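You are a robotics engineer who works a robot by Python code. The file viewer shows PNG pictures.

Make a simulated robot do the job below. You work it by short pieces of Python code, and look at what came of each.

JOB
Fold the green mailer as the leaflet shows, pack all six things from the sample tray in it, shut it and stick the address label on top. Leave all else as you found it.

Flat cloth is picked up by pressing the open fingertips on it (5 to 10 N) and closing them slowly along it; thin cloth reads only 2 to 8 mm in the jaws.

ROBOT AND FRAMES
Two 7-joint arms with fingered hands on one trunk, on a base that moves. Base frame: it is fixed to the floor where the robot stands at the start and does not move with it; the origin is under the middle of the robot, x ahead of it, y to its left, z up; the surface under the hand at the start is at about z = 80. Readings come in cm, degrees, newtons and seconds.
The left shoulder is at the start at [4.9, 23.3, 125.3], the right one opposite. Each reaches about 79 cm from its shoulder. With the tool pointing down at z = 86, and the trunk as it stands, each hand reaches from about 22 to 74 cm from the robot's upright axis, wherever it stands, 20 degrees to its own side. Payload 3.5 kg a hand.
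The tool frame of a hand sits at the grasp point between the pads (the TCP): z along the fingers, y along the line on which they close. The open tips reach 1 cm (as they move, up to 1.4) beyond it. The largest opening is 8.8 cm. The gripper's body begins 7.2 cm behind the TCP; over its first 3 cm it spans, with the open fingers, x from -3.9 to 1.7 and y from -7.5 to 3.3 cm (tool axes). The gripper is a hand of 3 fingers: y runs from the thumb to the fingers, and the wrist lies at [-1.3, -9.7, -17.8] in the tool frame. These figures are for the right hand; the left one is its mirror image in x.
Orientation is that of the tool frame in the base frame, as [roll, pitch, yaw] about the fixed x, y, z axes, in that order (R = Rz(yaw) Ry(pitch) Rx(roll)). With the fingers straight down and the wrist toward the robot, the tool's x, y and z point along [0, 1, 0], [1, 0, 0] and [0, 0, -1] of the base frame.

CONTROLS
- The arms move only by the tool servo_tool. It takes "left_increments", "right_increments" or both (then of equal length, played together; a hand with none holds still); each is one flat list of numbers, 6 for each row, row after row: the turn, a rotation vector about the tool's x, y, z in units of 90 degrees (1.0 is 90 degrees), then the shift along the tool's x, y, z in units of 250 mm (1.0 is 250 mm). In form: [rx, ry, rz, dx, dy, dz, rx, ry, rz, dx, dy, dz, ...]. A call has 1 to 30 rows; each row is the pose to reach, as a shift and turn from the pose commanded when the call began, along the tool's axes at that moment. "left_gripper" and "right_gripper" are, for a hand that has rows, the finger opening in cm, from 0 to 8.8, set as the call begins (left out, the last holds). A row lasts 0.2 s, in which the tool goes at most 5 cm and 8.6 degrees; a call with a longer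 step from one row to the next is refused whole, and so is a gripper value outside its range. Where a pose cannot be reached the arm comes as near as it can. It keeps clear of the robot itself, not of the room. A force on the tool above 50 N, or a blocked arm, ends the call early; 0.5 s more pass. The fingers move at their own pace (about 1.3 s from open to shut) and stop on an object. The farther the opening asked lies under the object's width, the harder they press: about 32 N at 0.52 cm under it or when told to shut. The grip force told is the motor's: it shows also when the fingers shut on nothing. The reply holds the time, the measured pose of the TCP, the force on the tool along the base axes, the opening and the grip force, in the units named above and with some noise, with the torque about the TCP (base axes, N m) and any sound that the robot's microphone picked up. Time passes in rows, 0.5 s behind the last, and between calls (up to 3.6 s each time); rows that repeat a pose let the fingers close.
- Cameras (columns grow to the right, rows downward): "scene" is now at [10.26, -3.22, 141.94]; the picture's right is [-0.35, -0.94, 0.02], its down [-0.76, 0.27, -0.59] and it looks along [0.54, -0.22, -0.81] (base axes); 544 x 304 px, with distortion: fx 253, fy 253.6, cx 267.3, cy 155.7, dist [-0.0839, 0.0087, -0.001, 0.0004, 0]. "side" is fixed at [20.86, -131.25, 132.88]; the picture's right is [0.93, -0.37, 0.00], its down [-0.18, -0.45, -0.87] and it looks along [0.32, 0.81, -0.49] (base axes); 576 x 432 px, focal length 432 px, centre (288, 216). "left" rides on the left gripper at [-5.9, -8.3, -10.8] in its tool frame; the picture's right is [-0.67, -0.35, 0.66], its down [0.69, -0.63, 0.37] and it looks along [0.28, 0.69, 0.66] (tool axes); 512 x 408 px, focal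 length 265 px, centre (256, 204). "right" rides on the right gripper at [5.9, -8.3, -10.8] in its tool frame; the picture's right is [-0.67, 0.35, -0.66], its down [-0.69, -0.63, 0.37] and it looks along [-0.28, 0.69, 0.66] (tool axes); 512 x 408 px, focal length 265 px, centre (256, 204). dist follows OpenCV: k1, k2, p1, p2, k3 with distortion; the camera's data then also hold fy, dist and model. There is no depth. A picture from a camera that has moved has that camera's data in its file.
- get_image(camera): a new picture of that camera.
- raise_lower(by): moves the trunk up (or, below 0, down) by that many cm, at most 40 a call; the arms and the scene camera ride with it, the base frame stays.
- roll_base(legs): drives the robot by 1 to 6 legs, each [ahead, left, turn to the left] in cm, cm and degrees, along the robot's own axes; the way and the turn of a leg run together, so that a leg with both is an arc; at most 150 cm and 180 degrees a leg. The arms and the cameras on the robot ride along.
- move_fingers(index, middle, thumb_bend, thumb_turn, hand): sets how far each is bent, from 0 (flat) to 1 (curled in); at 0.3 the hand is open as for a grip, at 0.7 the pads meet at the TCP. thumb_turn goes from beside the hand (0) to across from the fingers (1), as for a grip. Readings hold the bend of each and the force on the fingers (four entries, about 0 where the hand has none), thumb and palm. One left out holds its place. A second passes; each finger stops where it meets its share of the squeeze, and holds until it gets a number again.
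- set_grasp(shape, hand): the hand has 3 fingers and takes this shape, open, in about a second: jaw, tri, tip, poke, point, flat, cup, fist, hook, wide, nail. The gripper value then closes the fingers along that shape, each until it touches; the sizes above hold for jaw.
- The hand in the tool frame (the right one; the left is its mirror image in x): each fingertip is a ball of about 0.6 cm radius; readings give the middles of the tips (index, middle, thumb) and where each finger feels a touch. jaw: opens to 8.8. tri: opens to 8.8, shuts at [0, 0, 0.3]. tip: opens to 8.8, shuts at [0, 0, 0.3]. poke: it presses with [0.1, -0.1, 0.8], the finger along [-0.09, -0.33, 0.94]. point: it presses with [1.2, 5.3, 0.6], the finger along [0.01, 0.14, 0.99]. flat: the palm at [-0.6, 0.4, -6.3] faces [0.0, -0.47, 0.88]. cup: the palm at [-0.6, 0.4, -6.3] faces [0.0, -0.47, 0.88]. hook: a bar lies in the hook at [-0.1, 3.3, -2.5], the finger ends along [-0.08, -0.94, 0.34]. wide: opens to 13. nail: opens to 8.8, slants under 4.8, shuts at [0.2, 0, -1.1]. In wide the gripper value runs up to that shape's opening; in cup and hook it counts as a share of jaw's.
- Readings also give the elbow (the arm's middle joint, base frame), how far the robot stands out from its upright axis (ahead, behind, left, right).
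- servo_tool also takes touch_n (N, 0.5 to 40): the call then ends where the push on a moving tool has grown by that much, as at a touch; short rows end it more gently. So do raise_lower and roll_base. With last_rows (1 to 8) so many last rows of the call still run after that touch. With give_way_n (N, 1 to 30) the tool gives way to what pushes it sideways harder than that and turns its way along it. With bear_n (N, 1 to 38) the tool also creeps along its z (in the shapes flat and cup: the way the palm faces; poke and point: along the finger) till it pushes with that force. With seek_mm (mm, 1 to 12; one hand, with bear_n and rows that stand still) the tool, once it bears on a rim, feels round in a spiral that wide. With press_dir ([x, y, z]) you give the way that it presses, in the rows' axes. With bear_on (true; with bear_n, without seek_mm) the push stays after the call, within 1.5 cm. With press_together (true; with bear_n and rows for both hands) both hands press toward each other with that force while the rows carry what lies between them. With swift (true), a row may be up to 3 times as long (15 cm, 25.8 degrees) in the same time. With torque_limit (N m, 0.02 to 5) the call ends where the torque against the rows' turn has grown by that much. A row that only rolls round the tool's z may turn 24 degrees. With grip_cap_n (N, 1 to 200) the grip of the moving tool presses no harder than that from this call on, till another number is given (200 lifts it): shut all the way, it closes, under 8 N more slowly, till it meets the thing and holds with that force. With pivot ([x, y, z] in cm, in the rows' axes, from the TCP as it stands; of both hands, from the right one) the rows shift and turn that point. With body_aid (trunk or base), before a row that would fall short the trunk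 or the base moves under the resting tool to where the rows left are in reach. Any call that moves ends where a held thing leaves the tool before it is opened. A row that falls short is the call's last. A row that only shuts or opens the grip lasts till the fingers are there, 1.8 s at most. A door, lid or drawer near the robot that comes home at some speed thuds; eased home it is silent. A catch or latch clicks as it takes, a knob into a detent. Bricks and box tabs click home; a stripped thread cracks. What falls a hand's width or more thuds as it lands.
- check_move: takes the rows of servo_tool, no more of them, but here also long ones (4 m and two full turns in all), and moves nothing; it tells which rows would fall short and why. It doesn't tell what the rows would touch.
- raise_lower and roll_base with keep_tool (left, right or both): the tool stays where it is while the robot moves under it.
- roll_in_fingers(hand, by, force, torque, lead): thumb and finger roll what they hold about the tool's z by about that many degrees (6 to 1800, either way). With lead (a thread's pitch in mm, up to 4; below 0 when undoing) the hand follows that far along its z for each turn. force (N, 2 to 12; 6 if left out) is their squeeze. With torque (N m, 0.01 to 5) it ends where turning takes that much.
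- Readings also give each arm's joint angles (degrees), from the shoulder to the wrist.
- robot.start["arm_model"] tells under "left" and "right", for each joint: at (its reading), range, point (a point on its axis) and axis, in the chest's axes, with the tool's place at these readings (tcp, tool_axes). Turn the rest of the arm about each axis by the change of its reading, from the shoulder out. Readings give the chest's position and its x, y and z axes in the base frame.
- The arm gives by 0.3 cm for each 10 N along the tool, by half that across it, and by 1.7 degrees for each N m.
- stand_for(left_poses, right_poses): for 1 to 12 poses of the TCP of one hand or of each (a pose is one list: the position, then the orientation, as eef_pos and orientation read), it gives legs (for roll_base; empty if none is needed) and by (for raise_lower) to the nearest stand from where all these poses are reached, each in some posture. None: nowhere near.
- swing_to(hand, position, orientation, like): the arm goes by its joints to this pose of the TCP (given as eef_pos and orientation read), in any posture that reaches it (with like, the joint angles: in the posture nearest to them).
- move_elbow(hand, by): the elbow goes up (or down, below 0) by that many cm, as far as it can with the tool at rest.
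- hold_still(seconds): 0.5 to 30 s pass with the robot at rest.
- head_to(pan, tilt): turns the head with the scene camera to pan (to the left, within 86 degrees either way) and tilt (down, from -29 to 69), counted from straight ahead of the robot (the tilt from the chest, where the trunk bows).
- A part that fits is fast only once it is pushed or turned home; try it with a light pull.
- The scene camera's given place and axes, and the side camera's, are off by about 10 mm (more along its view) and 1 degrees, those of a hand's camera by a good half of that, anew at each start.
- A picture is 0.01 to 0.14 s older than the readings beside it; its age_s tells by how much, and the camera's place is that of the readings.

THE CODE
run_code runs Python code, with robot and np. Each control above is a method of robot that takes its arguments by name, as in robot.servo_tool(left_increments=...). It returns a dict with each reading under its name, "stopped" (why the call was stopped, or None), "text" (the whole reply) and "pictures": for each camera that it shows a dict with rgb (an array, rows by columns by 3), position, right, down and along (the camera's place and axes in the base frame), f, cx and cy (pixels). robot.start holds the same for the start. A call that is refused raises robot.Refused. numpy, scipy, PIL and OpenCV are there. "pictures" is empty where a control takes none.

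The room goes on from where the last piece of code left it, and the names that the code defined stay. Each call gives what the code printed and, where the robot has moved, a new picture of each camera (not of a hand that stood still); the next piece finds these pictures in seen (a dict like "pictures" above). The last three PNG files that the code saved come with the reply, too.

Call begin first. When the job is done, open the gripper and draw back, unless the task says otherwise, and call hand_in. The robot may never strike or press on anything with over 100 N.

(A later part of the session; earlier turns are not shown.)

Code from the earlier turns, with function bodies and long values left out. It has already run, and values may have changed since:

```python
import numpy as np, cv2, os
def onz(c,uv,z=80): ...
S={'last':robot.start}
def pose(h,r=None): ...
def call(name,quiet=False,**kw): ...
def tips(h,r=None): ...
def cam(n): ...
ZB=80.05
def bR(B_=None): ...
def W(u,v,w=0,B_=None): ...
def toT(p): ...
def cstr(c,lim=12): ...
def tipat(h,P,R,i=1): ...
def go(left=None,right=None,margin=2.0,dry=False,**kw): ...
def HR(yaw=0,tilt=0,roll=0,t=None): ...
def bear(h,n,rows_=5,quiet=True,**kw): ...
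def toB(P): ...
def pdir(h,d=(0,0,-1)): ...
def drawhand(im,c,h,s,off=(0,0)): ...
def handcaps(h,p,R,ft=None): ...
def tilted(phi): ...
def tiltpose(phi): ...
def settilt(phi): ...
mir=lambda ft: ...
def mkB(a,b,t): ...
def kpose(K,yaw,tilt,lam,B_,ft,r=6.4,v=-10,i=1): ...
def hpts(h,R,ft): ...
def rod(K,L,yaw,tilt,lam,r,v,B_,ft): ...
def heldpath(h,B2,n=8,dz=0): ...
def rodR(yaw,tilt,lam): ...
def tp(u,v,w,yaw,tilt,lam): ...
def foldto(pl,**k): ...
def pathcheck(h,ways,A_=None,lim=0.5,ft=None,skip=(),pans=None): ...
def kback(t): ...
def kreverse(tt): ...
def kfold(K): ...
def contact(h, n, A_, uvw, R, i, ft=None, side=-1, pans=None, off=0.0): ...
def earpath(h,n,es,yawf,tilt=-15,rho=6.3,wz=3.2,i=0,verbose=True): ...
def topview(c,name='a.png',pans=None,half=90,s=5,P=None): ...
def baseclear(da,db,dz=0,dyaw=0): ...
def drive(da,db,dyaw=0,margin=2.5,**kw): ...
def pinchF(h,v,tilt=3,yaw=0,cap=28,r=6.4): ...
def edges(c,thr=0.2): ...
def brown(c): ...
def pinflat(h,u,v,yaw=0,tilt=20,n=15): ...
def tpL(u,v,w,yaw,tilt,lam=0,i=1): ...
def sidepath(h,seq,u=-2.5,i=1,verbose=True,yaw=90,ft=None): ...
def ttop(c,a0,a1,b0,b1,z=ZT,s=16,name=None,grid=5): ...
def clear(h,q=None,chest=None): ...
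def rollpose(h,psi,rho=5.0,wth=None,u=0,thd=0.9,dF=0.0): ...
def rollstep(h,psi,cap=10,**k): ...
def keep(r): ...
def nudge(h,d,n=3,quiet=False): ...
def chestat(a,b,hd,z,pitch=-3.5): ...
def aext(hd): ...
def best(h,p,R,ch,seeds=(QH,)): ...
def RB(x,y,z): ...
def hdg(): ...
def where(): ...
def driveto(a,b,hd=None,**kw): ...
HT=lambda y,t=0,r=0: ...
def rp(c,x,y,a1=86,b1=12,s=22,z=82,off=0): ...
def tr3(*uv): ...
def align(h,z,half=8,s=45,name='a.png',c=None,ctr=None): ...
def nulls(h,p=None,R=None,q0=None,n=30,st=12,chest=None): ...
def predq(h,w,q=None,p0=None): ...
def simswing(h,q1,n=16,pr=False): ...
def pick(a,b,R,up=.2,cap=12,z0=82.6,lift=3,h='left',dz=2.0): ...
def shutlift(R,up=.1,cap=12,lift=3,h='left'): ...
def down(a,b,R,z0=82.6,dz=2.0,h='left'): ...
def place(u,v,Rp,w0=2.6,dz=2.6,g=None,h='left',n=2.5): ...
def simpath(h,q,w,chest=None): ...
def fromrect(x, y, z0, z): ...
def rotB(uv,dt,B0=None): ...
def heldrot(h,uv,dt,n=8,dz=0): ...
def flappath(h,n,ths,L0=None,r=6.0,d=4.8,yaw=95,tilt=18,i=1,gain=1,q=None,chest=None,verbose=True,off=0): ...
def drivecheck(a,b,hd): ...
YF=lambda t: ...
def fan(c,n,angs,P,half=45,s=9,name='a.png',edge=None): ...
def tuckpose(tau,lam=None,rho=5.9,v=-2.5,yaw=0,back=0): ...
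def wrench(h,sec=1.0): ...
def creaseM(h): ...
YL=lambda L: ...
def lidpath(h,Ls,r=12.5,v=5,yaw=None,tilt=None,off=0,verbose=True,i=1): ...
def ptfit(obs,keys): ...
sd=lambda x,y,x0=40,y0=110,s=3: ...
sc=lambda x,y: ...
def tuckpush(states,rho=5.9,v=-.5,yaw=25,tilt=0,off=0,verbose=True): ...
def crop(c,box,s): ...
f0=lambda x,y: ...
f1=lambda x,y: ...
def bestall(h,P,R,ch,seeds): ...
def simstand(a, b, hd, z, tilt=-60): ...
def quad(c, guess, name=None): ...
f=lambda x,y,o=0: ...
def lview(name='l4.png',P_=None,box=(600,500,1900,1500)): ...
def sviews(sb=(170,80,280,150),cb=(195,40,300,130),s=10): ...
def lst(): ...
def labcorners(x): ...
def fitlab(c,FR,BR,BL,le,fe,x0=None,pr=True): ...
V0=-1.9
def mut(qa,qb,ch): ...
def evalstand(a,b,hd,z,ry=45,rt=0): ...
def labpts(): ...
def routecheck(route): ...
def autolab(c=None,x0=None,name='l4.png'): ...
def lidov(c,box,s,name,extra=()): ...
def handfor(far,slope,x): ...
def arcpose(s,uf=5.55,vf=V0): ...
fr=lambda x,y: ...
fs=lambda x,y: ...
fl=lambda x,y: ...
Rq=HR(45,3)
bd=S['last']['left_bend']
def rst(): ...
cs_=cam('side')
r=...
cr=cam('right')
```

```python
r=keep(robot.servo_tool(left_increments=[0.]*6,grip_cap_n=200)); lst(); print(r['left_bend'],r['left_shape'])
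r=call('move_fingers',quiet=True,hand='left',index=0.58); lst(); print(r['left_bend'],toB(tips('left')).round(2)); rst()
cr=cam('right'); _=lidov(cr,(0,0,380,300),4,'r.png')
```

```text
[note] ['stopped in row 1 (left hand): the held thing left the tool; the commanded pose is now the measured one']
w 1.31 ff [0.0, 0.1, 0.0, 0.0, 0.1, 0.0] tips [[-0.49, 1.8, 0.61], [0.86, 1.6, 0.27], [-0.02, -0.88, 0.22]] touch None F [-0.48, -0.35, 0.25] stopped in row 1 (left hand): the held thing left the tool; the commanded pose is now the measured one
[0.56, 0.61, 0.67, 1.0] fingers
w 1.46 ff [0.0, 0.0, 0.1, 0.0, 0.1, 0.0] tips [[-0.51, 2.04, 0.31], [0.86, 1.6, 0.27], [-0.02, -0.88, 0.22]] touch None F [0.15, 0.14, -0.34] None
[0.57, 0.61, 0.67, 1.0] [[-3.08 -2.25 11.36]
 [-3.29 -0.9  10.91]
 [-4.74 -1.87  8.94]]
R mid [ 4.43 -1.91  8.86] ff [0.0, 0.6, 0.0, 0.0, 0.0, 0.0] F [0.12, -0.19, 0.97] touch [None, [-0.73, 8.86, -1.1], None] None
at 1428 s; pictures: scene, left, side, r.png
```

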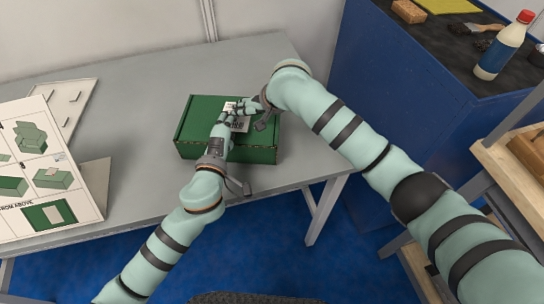

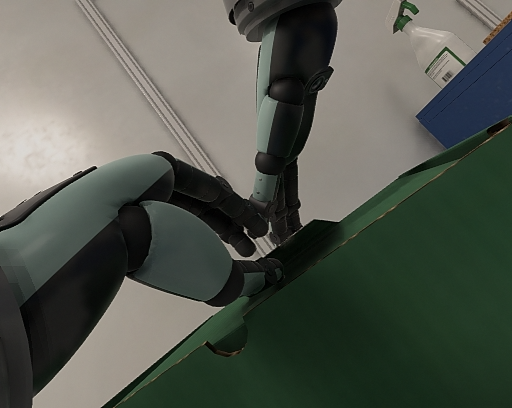

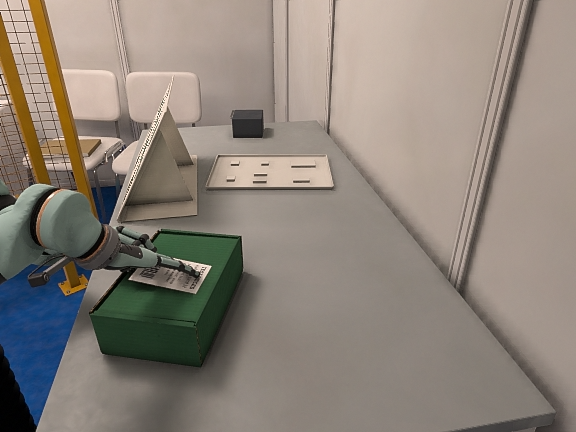

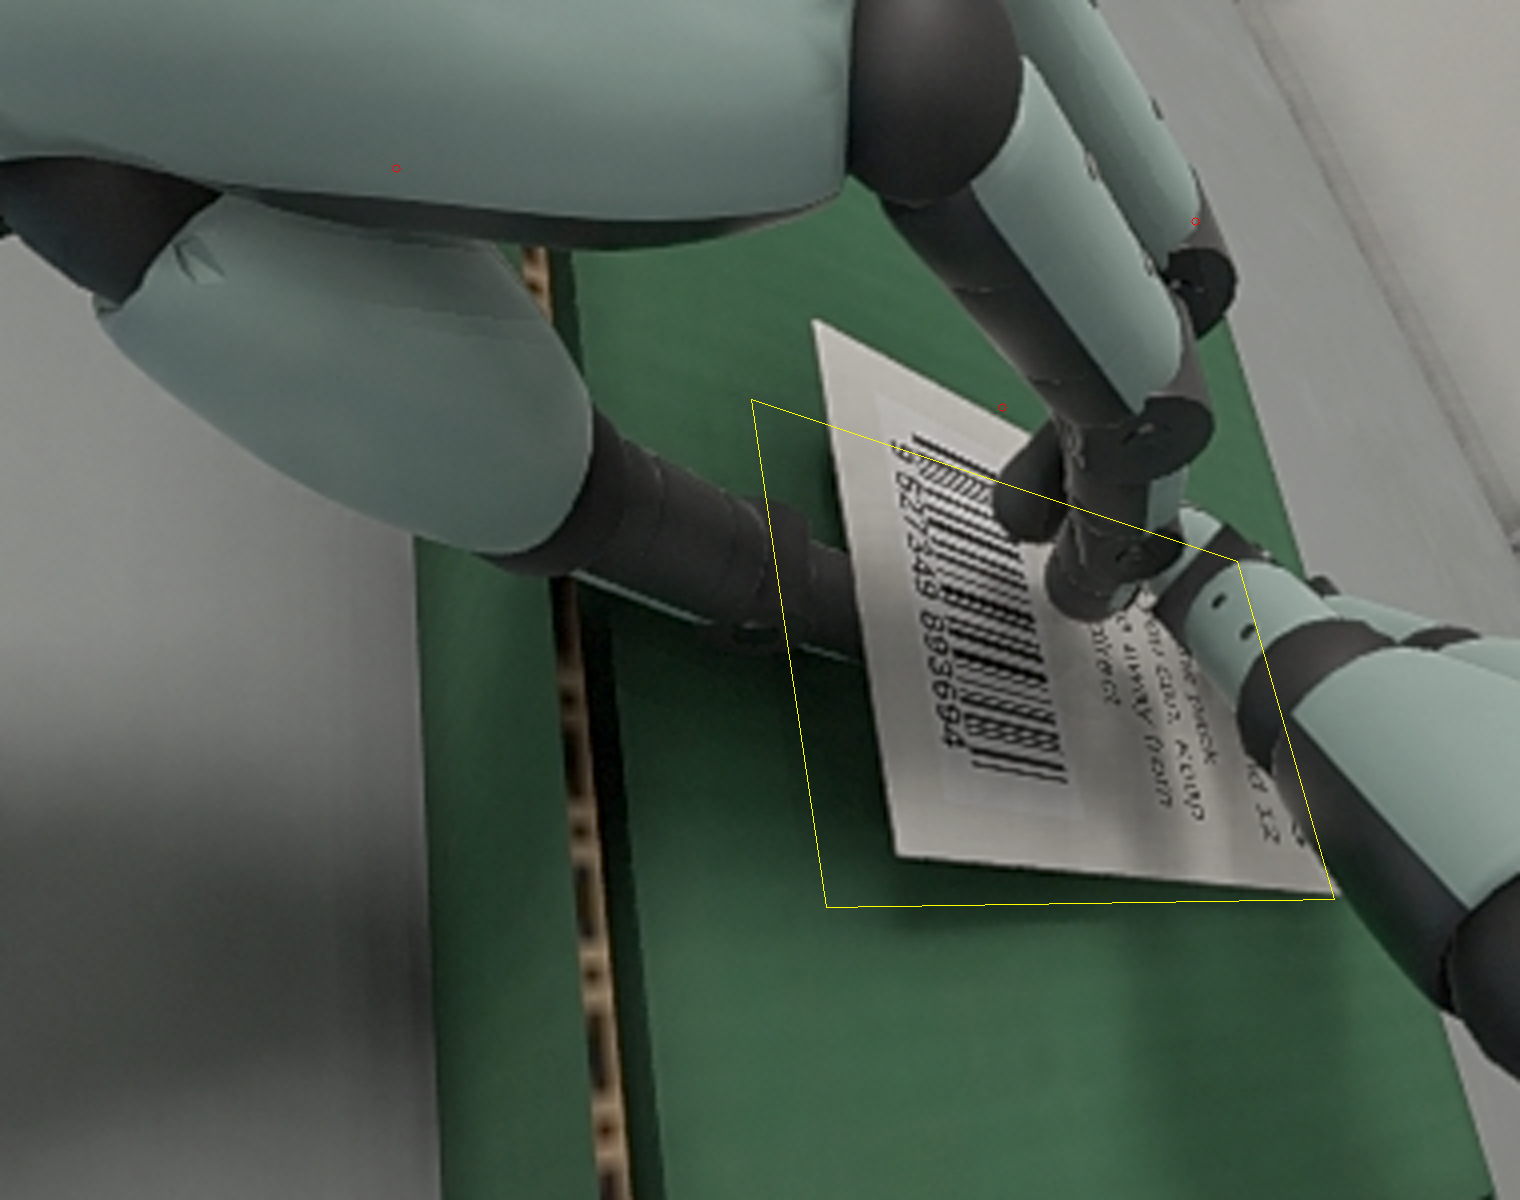

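```python
p,R=pose('left')
r=go(left=[(p+bR()@np.array([-1.0,0,0.05]),R),(p+bR()@np.array([-2.4,0,0.1]),R)],step=0.15,touch_n=2.0,hold=2); lst(); rst(); print(toB(tips('left')).round(2), r.get('sound'), [l for l in r['text'].split('\n') if 'sound' in l or 'heard' in l])
cr=cam('right'); cs_=cam('side'); cl_=lview(P_=[],box=(700,640,1800,1500))
_=lidov(cr,(0,0,380,300),4,'r.png'); _=lidov(cs_,(20,180,270,380),5,'s.png')
```

```text
L T [ 33.2  -59.91  89.91] box [-6.95 -1.89  9.86] F [-0.27, -0.03, -0.39] w 1.48 ff [0.0, 0.0, 0.0, 0.1, 0.0, 0.0] j [6, 13, -28, 113, -51, -39, 81] table:7.4(wrist)
w 1.48 ff [0.0, 0.0, 0.0, 0.1, 0.0, 0.0] tips [[-0.51, 2.04, 0.31], [0.86, 1.6, 0.27], [-0.02, -0.88, 0.22]] touch None F [-0.27, -0.03, -0.39] None
R mid [ 4.4  -1.9   8.95] ff [0.0, 0.0, 0.0, 0.1, 0.1, 0.0] F [-0.06, -0.28, -0.04] touch None None
[[-5.6  -2.34 11.43]
 [-5.8  -0.99 10.98]
 [-7.25 -1.96  9.01]] None []
at 1432 s; pictures: scene, left, side, l4.png, r.png, s.png
```

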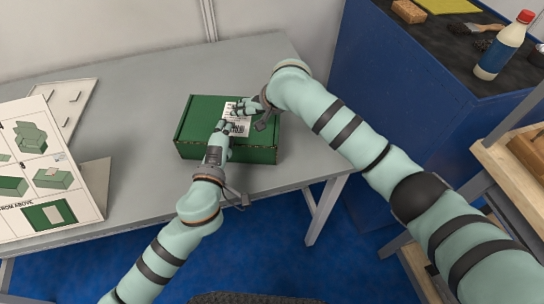

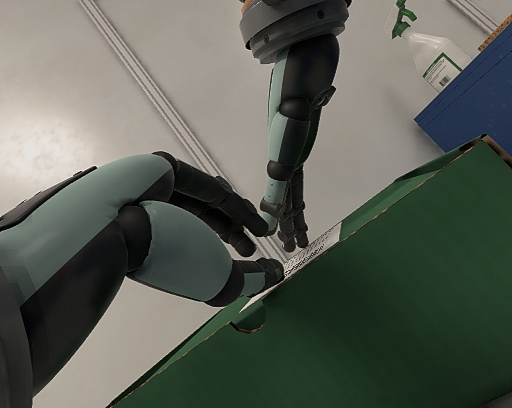

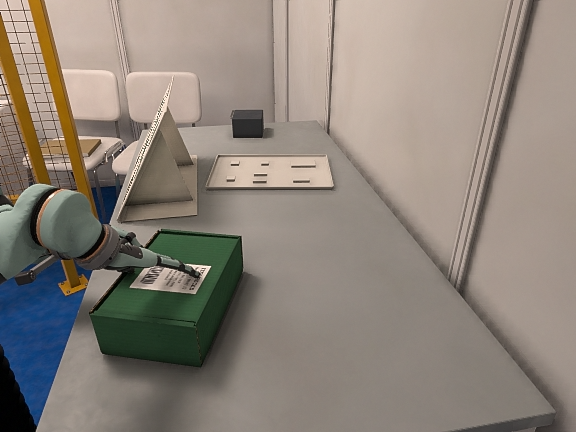

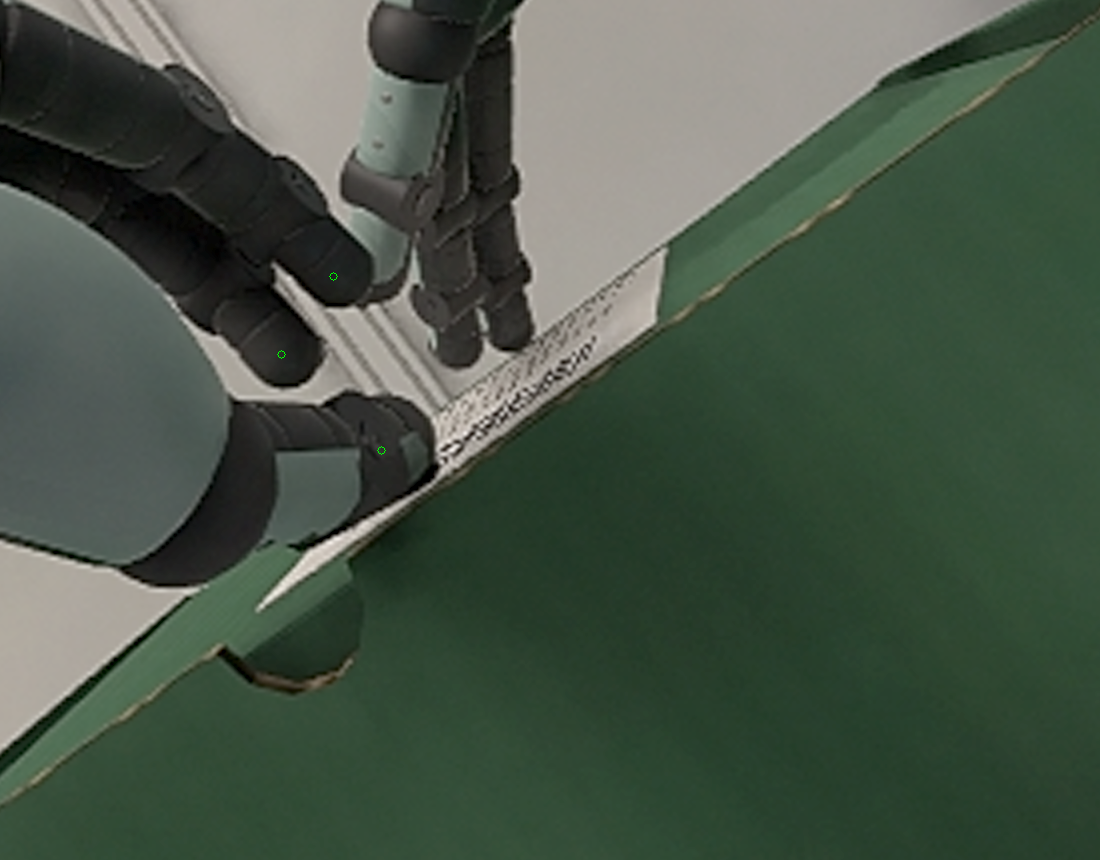

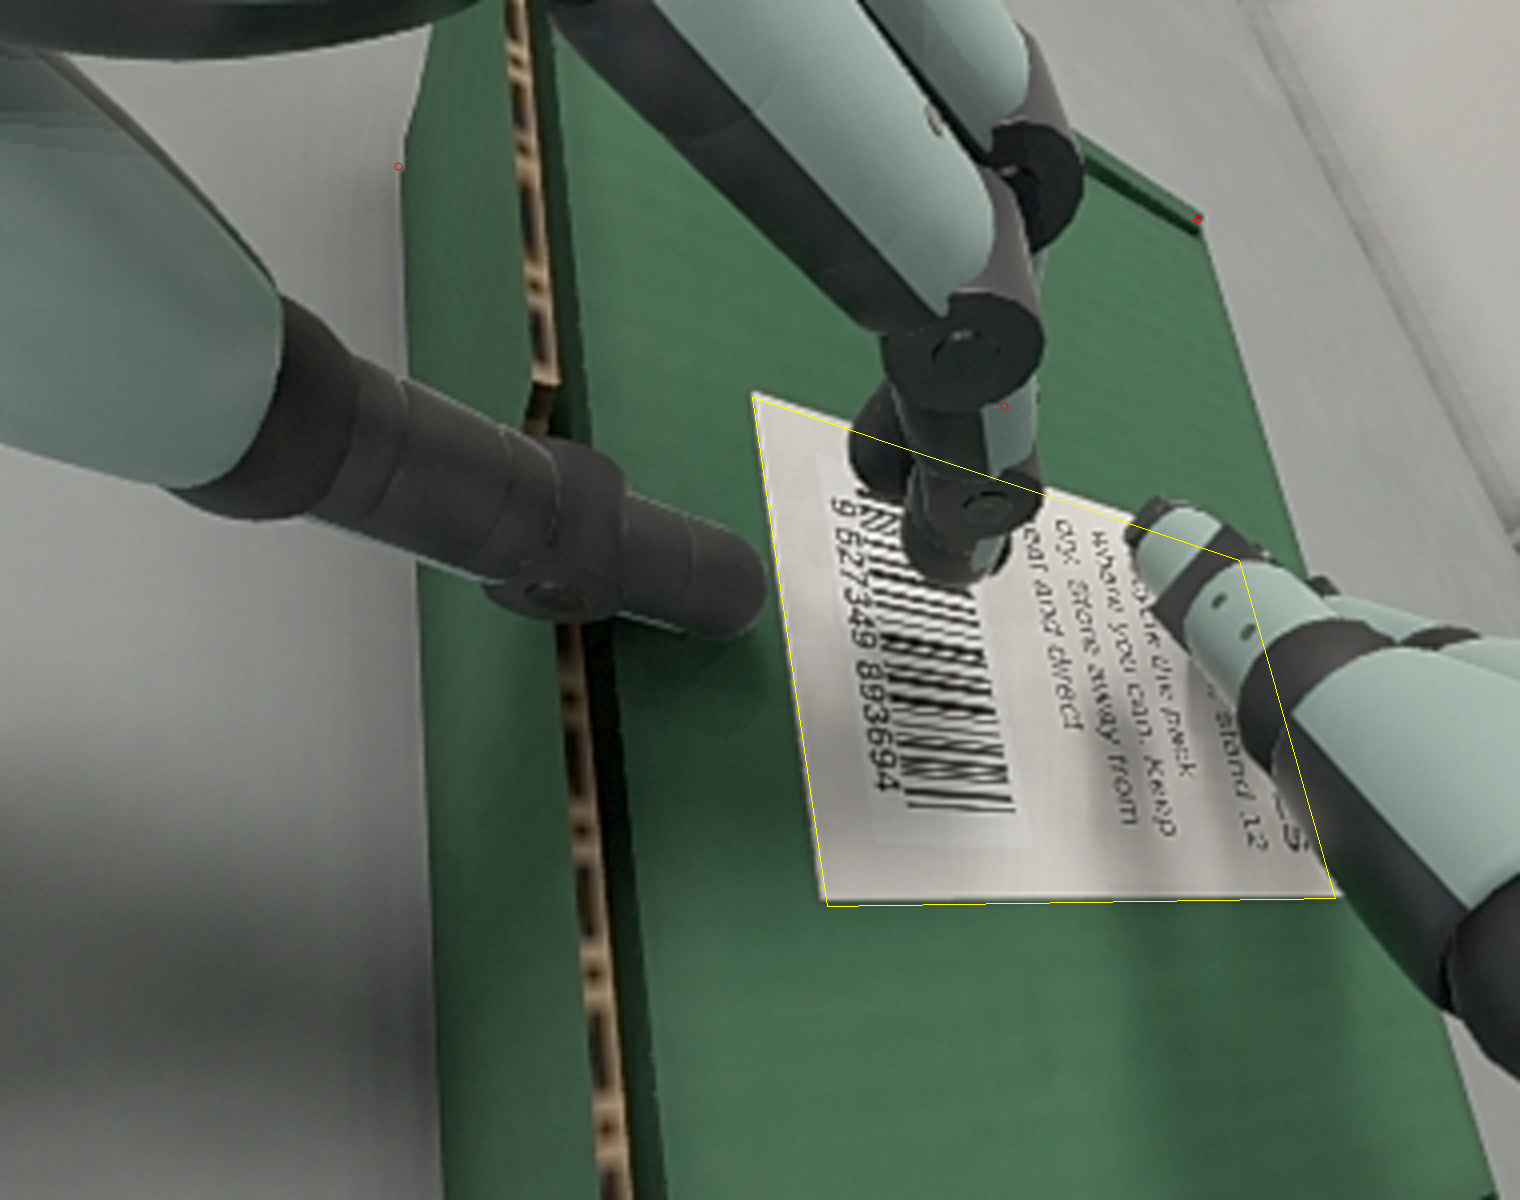

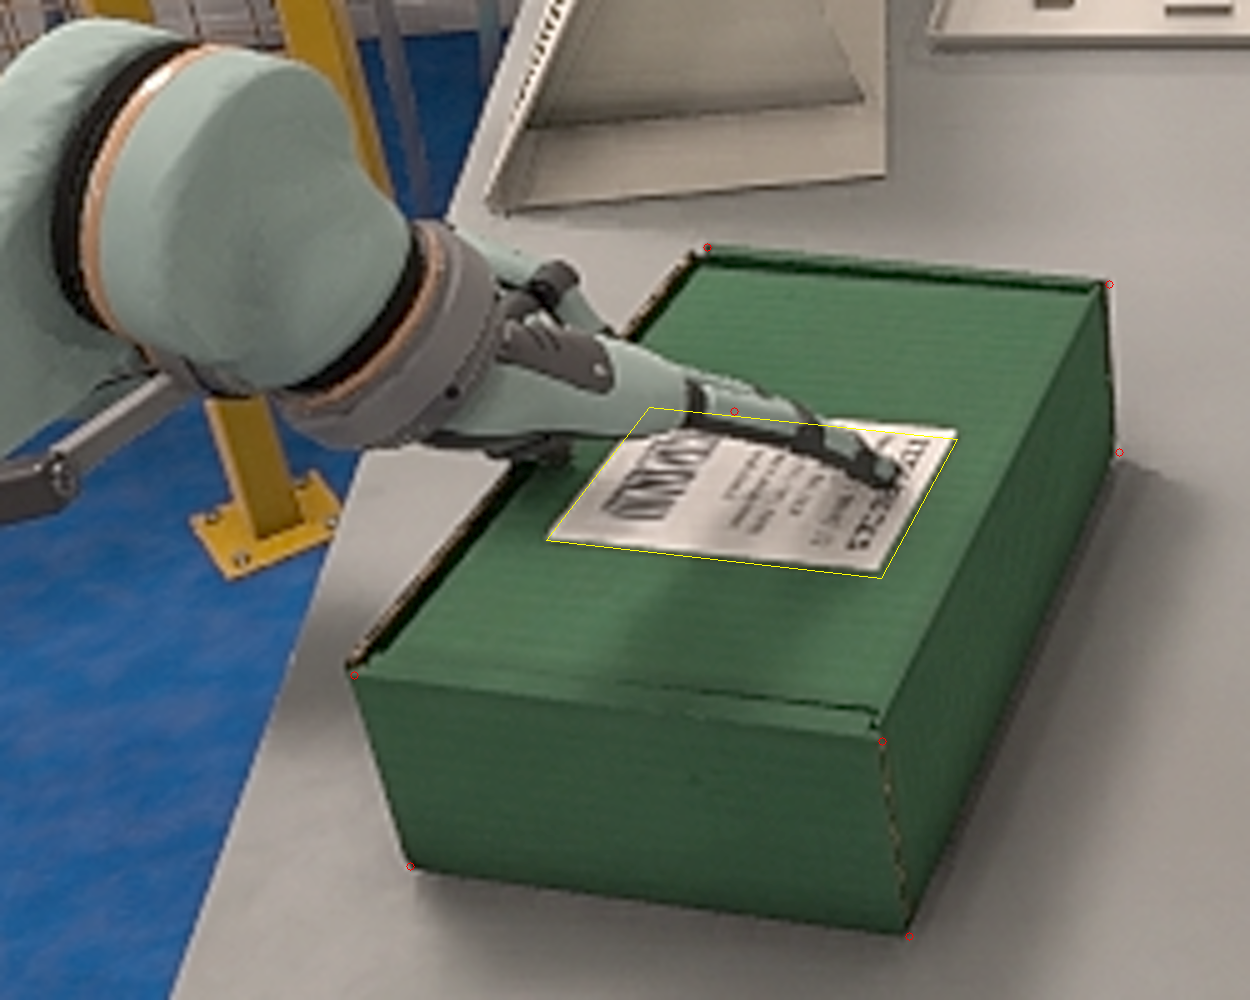

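```python
p,R=pose('left')
wl=[(p+bR()@np.array([-3,0,2]),R),(W(-13,8,17),HR(-10,-50)),(W(-12,17,22),HR(-25,-25))]
bad=go(left=wl,dry=True); print(bad,pathcheck('left',wl,lim=2))
r=go(left=wl[:1],step=0.8,quiet=True); 
if not bad: r=go(left=wl[1:],step=2,dstep=4); print(toT(np.array(r['left_elbow'])),cstr(clear('left'),15))
def snd(r): return [l for l in r['text'].split('\n') if any(k in l.lower() for k in('sound','heard','click','thud','microph'))]
def pressat(u,v,ns=(3,6),rows_=6):
    p,R=pose('right'); t=toB(tips('right'))[1]
    go(right=[tipat('right',W(t[0],t[1],max(t[2],9.8)),Rq,1),tipat('right',W(u,v,9.8),Rq,1),tipat('right',W(u,v,9.05),Rq,1)],step=1.0,quiet=True)
    for n in ns:
        r=bear('right',n,rows_,press_dir=pdir('right')); print(n,end=' '); rst(); 
        if snd(r): print(snd(r))
pressat(0.5,V0-0.3)
cs_=cam('side'); _=lidov(cs_,(20,180,270,380),5,'s.png'); _=lidov(cam('left'),(0,0,512,408),3,'l4.png')
```

```text
DRY left ikerr 0.0 [  6 102 -10 129  49 -20  58] leaflet:8.1(wrist) table:8.4(wrist) mutual 3.7
[] {'F/th2': (1.0, '1/18'), 'F/th1': (1.6, '1/18'), 'L/th2': (0.5, '1/18'), 'L/th1': (1.7, '1/18'), 'T/th2': (0.5, '1/18'), 'T/th1': (1.7, '1/18')}
L T [ 34.92 -40.5  102.04] box [-11.96  16.94  21.99] F [0.6, 0.2, 0.5] w 1.48 ff [0.0, 0.0, 0.0, 0.0, 0.1, 0.1] j [4, 104, -9, 129, 47, -19, 61] 
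[  7.66  -6.12 123.17] leaflet:8.3(wrist)
3 R mid [ 0.56 -2.16  8.65] ff [0.0, 1.9, 0.1, 0.0, 0.1, 0.0] F [-0.27, -0.17, 0.4] touch [None, [-0.79, 9.04, -1.24], None] None
6 R mid [ 0.64 -1.96  8.65] ff [0.0, 4.4, 0.0, 0.0, 0.0, 0.0] F [-1.15, 0.23, 3.51] touch [None, [-0.83, 8.99, -1.34], None] None
at 1442 s; pictures: scene, right, left, side, s.png, l4.png
```

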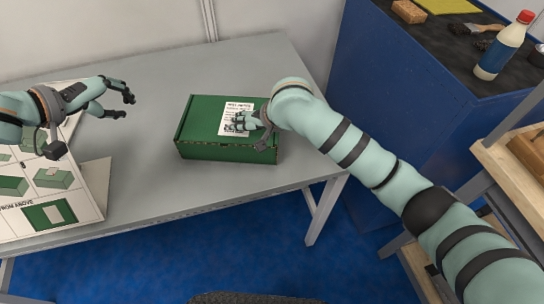

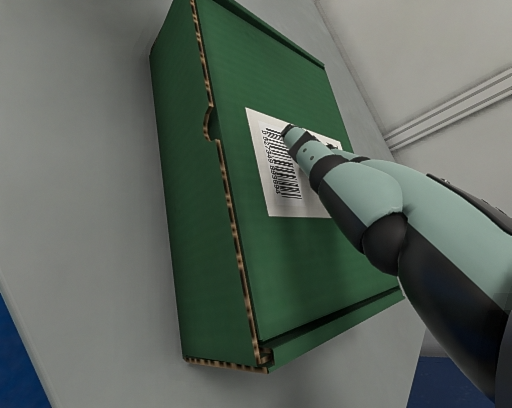

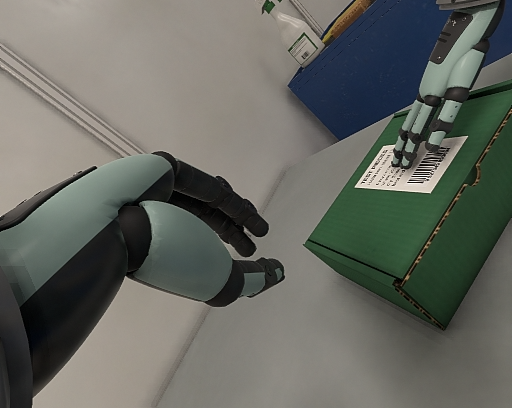

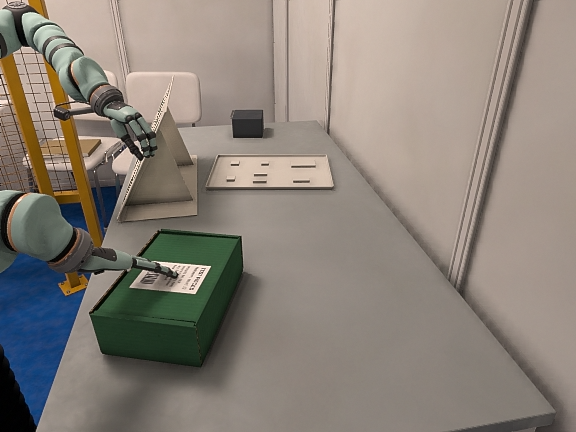

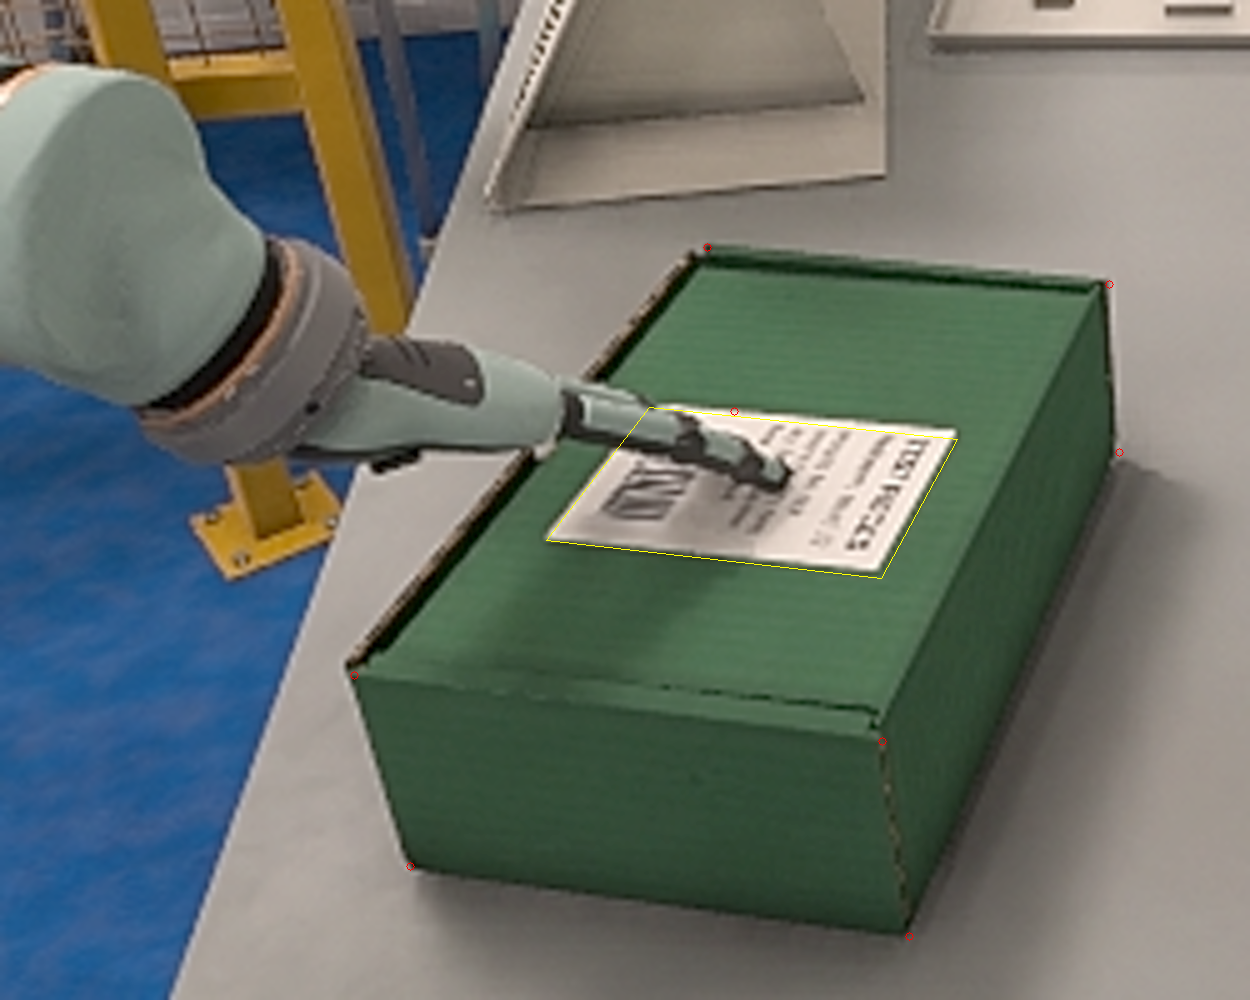

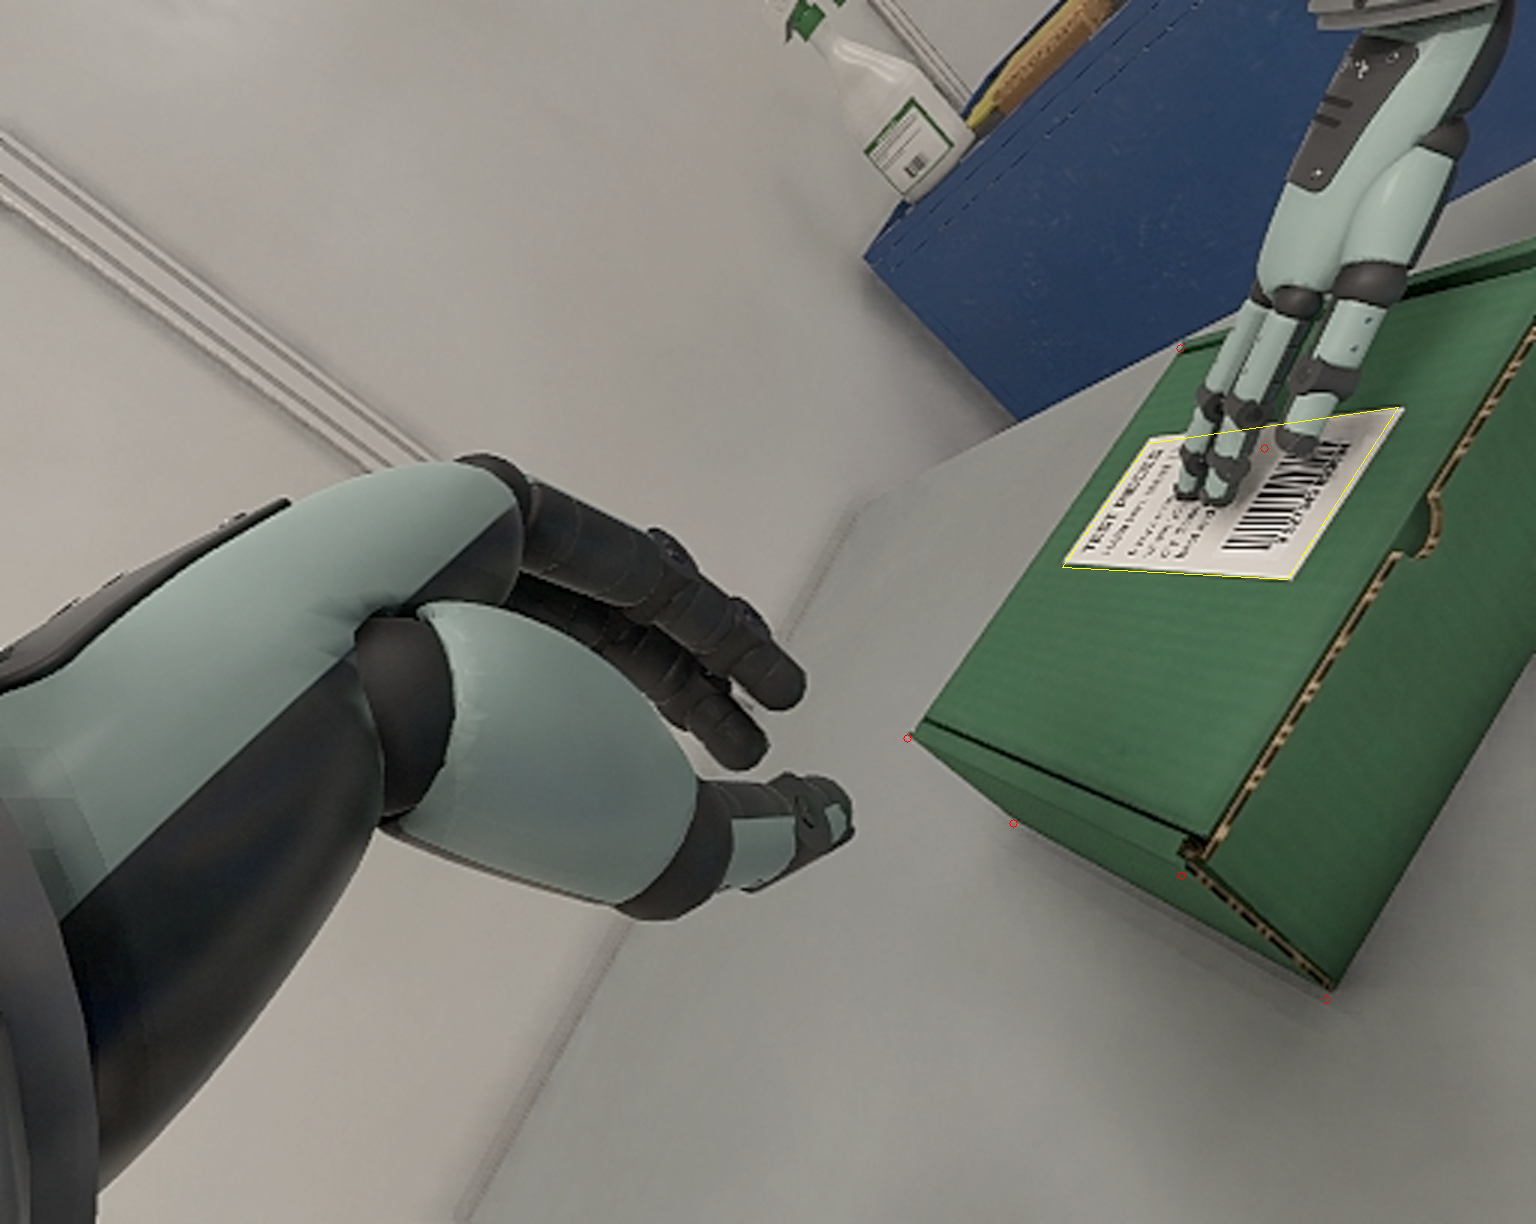

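```python
r=bear('right',9,12,press_dir=pdir('right')); rst(); print(snd(r))
cs_=cam('side'); _=lidov(cs_,(20,180,270,380),5,'s0.png')
for (u,v) in ((4.3,V0+2.4),(4.3,V0-2.5),(-4.0,V0-2.5),(-4.0,V0+2.4)):
    pressat(u,v,ns=(7,),rows_=12)
p,R=pose('right'); go(right=(p+[0,0,2.5],R),step=0.8,quiet=True)
cs_=cam('side'); _=lidov(cs_,(20,180,270,380),5,'s.png'); _=lidov(cam('left'),(250,50,512,360),4,'l4.png')
```

```text
R mid [ 0.65 -2.05  8.53] ff [0.0, 9.9, 0.0, 0.1, 0.1, 0.1] F [-1.18, -0.16, 8.22] touch [None, [-0.86, 9.03, -1.4], None] None
[]
7 R mid [4.3  0.46 8.57] ff [0.1, 8.0, 0.0, 0.0, 0.0, 0.0] F [-1.06, -0.81, 7.1] touch [None, [-0.92, 8.95, -1.36], None] None
7 R mid [ 4.32 -4.52  8.53] ff [0.0, 8.2, 0.0, 0.1, 0.1, 0.0] F [-1.61, -0.4, 5.47] touch [None, [-0.87, 9.18, -1.39], None] None
7 R mid [-3.97 -4.13  8.31] ff [0.0, 6.8, 0.1, 0.1, 0.1, 0.0] F [-1.23, 0.06, 4.46] touch [None, [-0.9, 9.15, -1.47], None] None
7 R mid [-3.91  0.29  8.38] ff [0.1, 6.0, 0.0, 0.0, 0.0, 0.1] F [-1.47, -0.09, 4.85] touch [None, [-0.89, 9.1, -1.54], None] None
at 1466 s; pictures: scene, right, side, s0.png, s.png, l4.png
```

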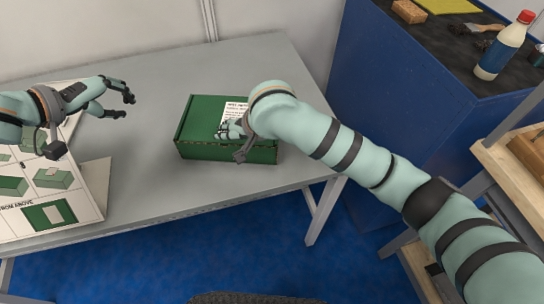

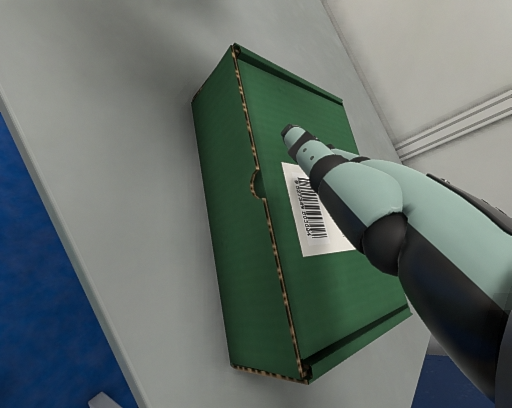

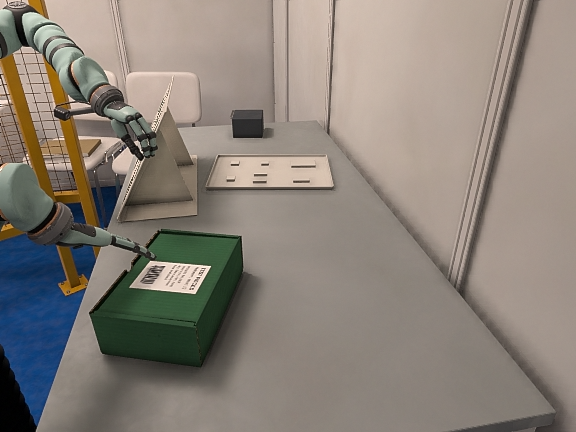

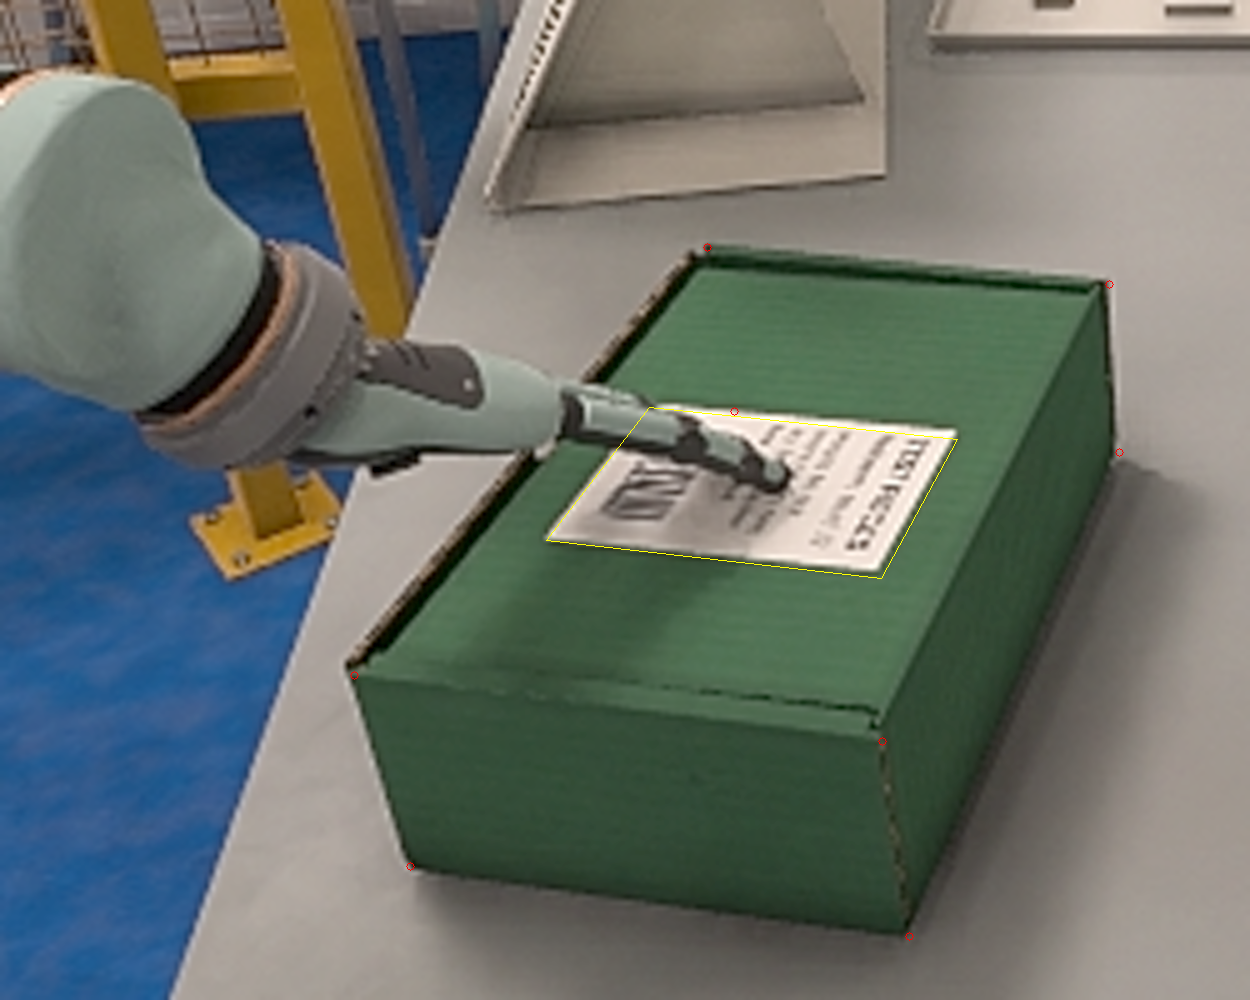

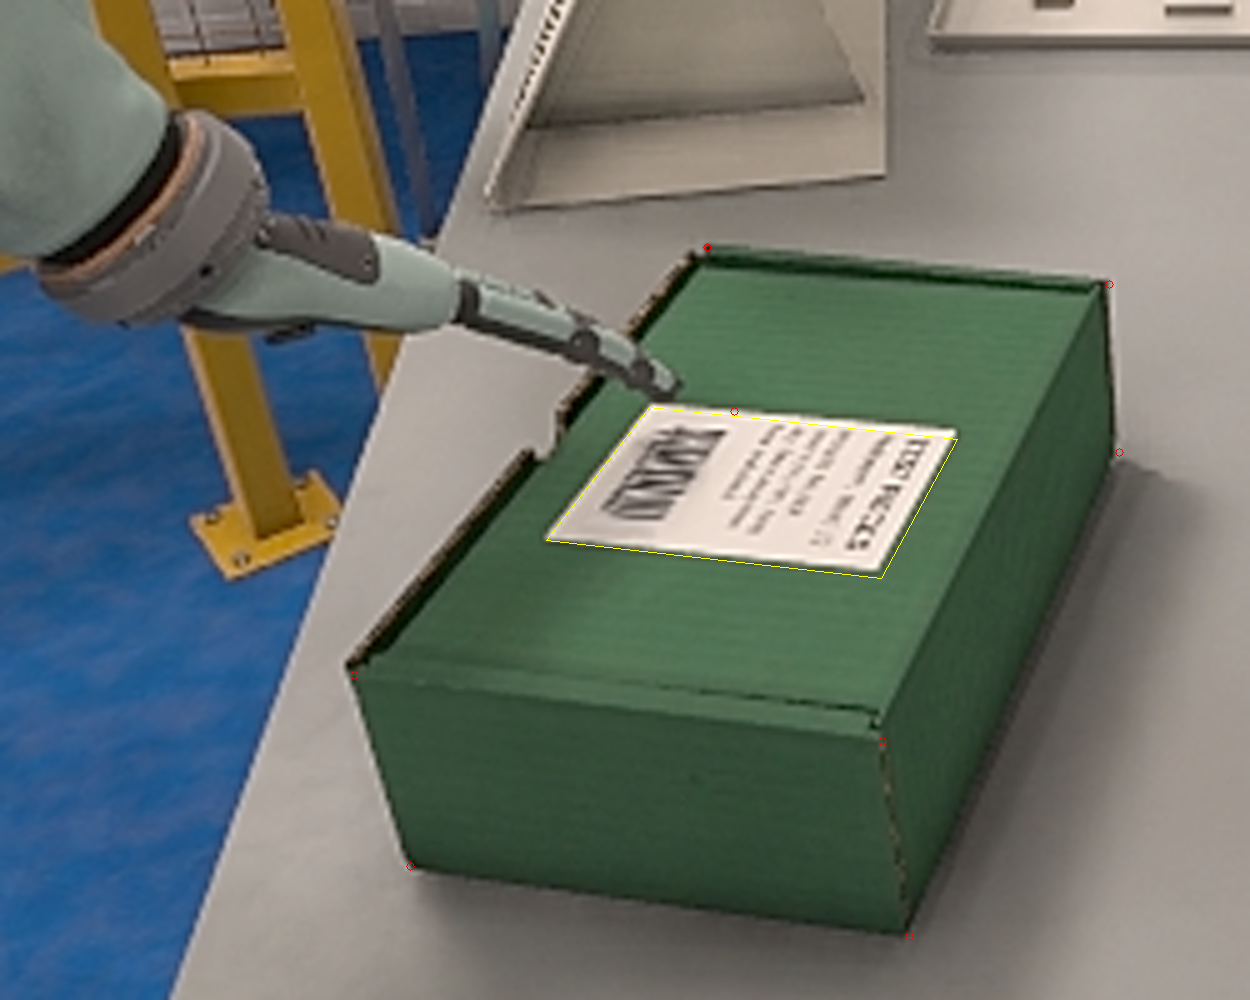

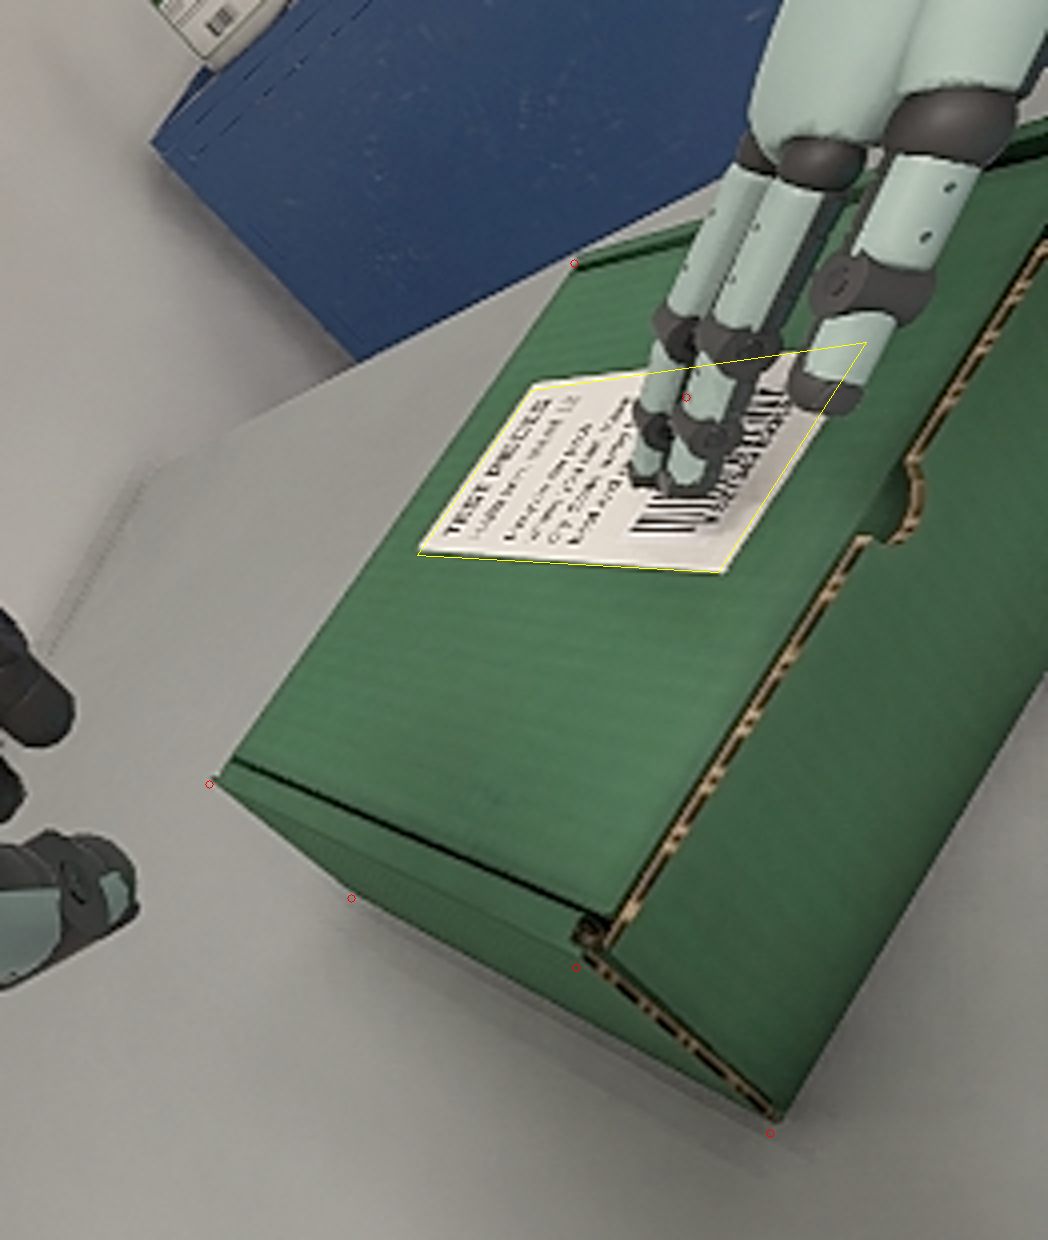

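```python
def labside(c):
    g=np.array([[546,540],[879,572],[955,430],[651,403]])/5+[20,180]-0.4
    return quad(c,g)
k0=np.mean([labside(cam('side')) for i in range(2)],0); c0=cam('left')
pressat(2.5,V0+0.5,ns=(1.5,),rows_=8)
p,R=pose('right'); d=bR()@np.array([0,-1.2,0])
inc=np.concatenate([np.r_[0,0,0,R.T@d*f/25] for f in np.linspace(.1,1,10)]).tolist()
r=keep(robot.servo_tool(right_increments=inc,bear_n=1.5,press_dir=pdir('right'))); rst()
p,R=pose('right'); go(right=[(p+[0,0,2],R),tipat('right',W(1,-13,16),Rq,1)],step=1.2,quiet=True)
cs_=cam('side'); k1=labside(cs_); print((k1-k0).round(2))
print([toB(onz(cs_,k,ZB+8.1)).round(2) for k in k1])
_=lidov(cs_,(20,180,270,380),5,'s.png'); _=lidov(cam('left'),(250,50,512,360),4,'l4.png')
```

```text
1.5 R mid [ 2.62 -1.36  8.8 ] ff [0.0, 0.7, 0.1, 0.0, 0.1, 0.0] F [-0.08, -0.22, 0.15] touch [None, [-0.92, 9.01, -1.26], None] None
R mid [ 2.66 -2.5   8.74] ff [0.0, 1.3, 0.1, 0.1, 0.0, 0.0] F [0.9, -0.1, 1.8] touch [None, [-0.9, 9.06, -1.35], None] None
[[ 0.24  0.03]
 [-0.   -0.  ]
 [ 0.01 -0.  ]
 [-0.12 -0.03]]
[array([-5.71, -5.67,  8.1 ]), array([ 5.46, -5.4 ,  8.1 ]), array([5.55, 2.23, 8.1 ]), array([-5.66,  1.96,  8.1 ])]
at 1476 s; pictures: scene, right, side, s.png, l4.png
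```

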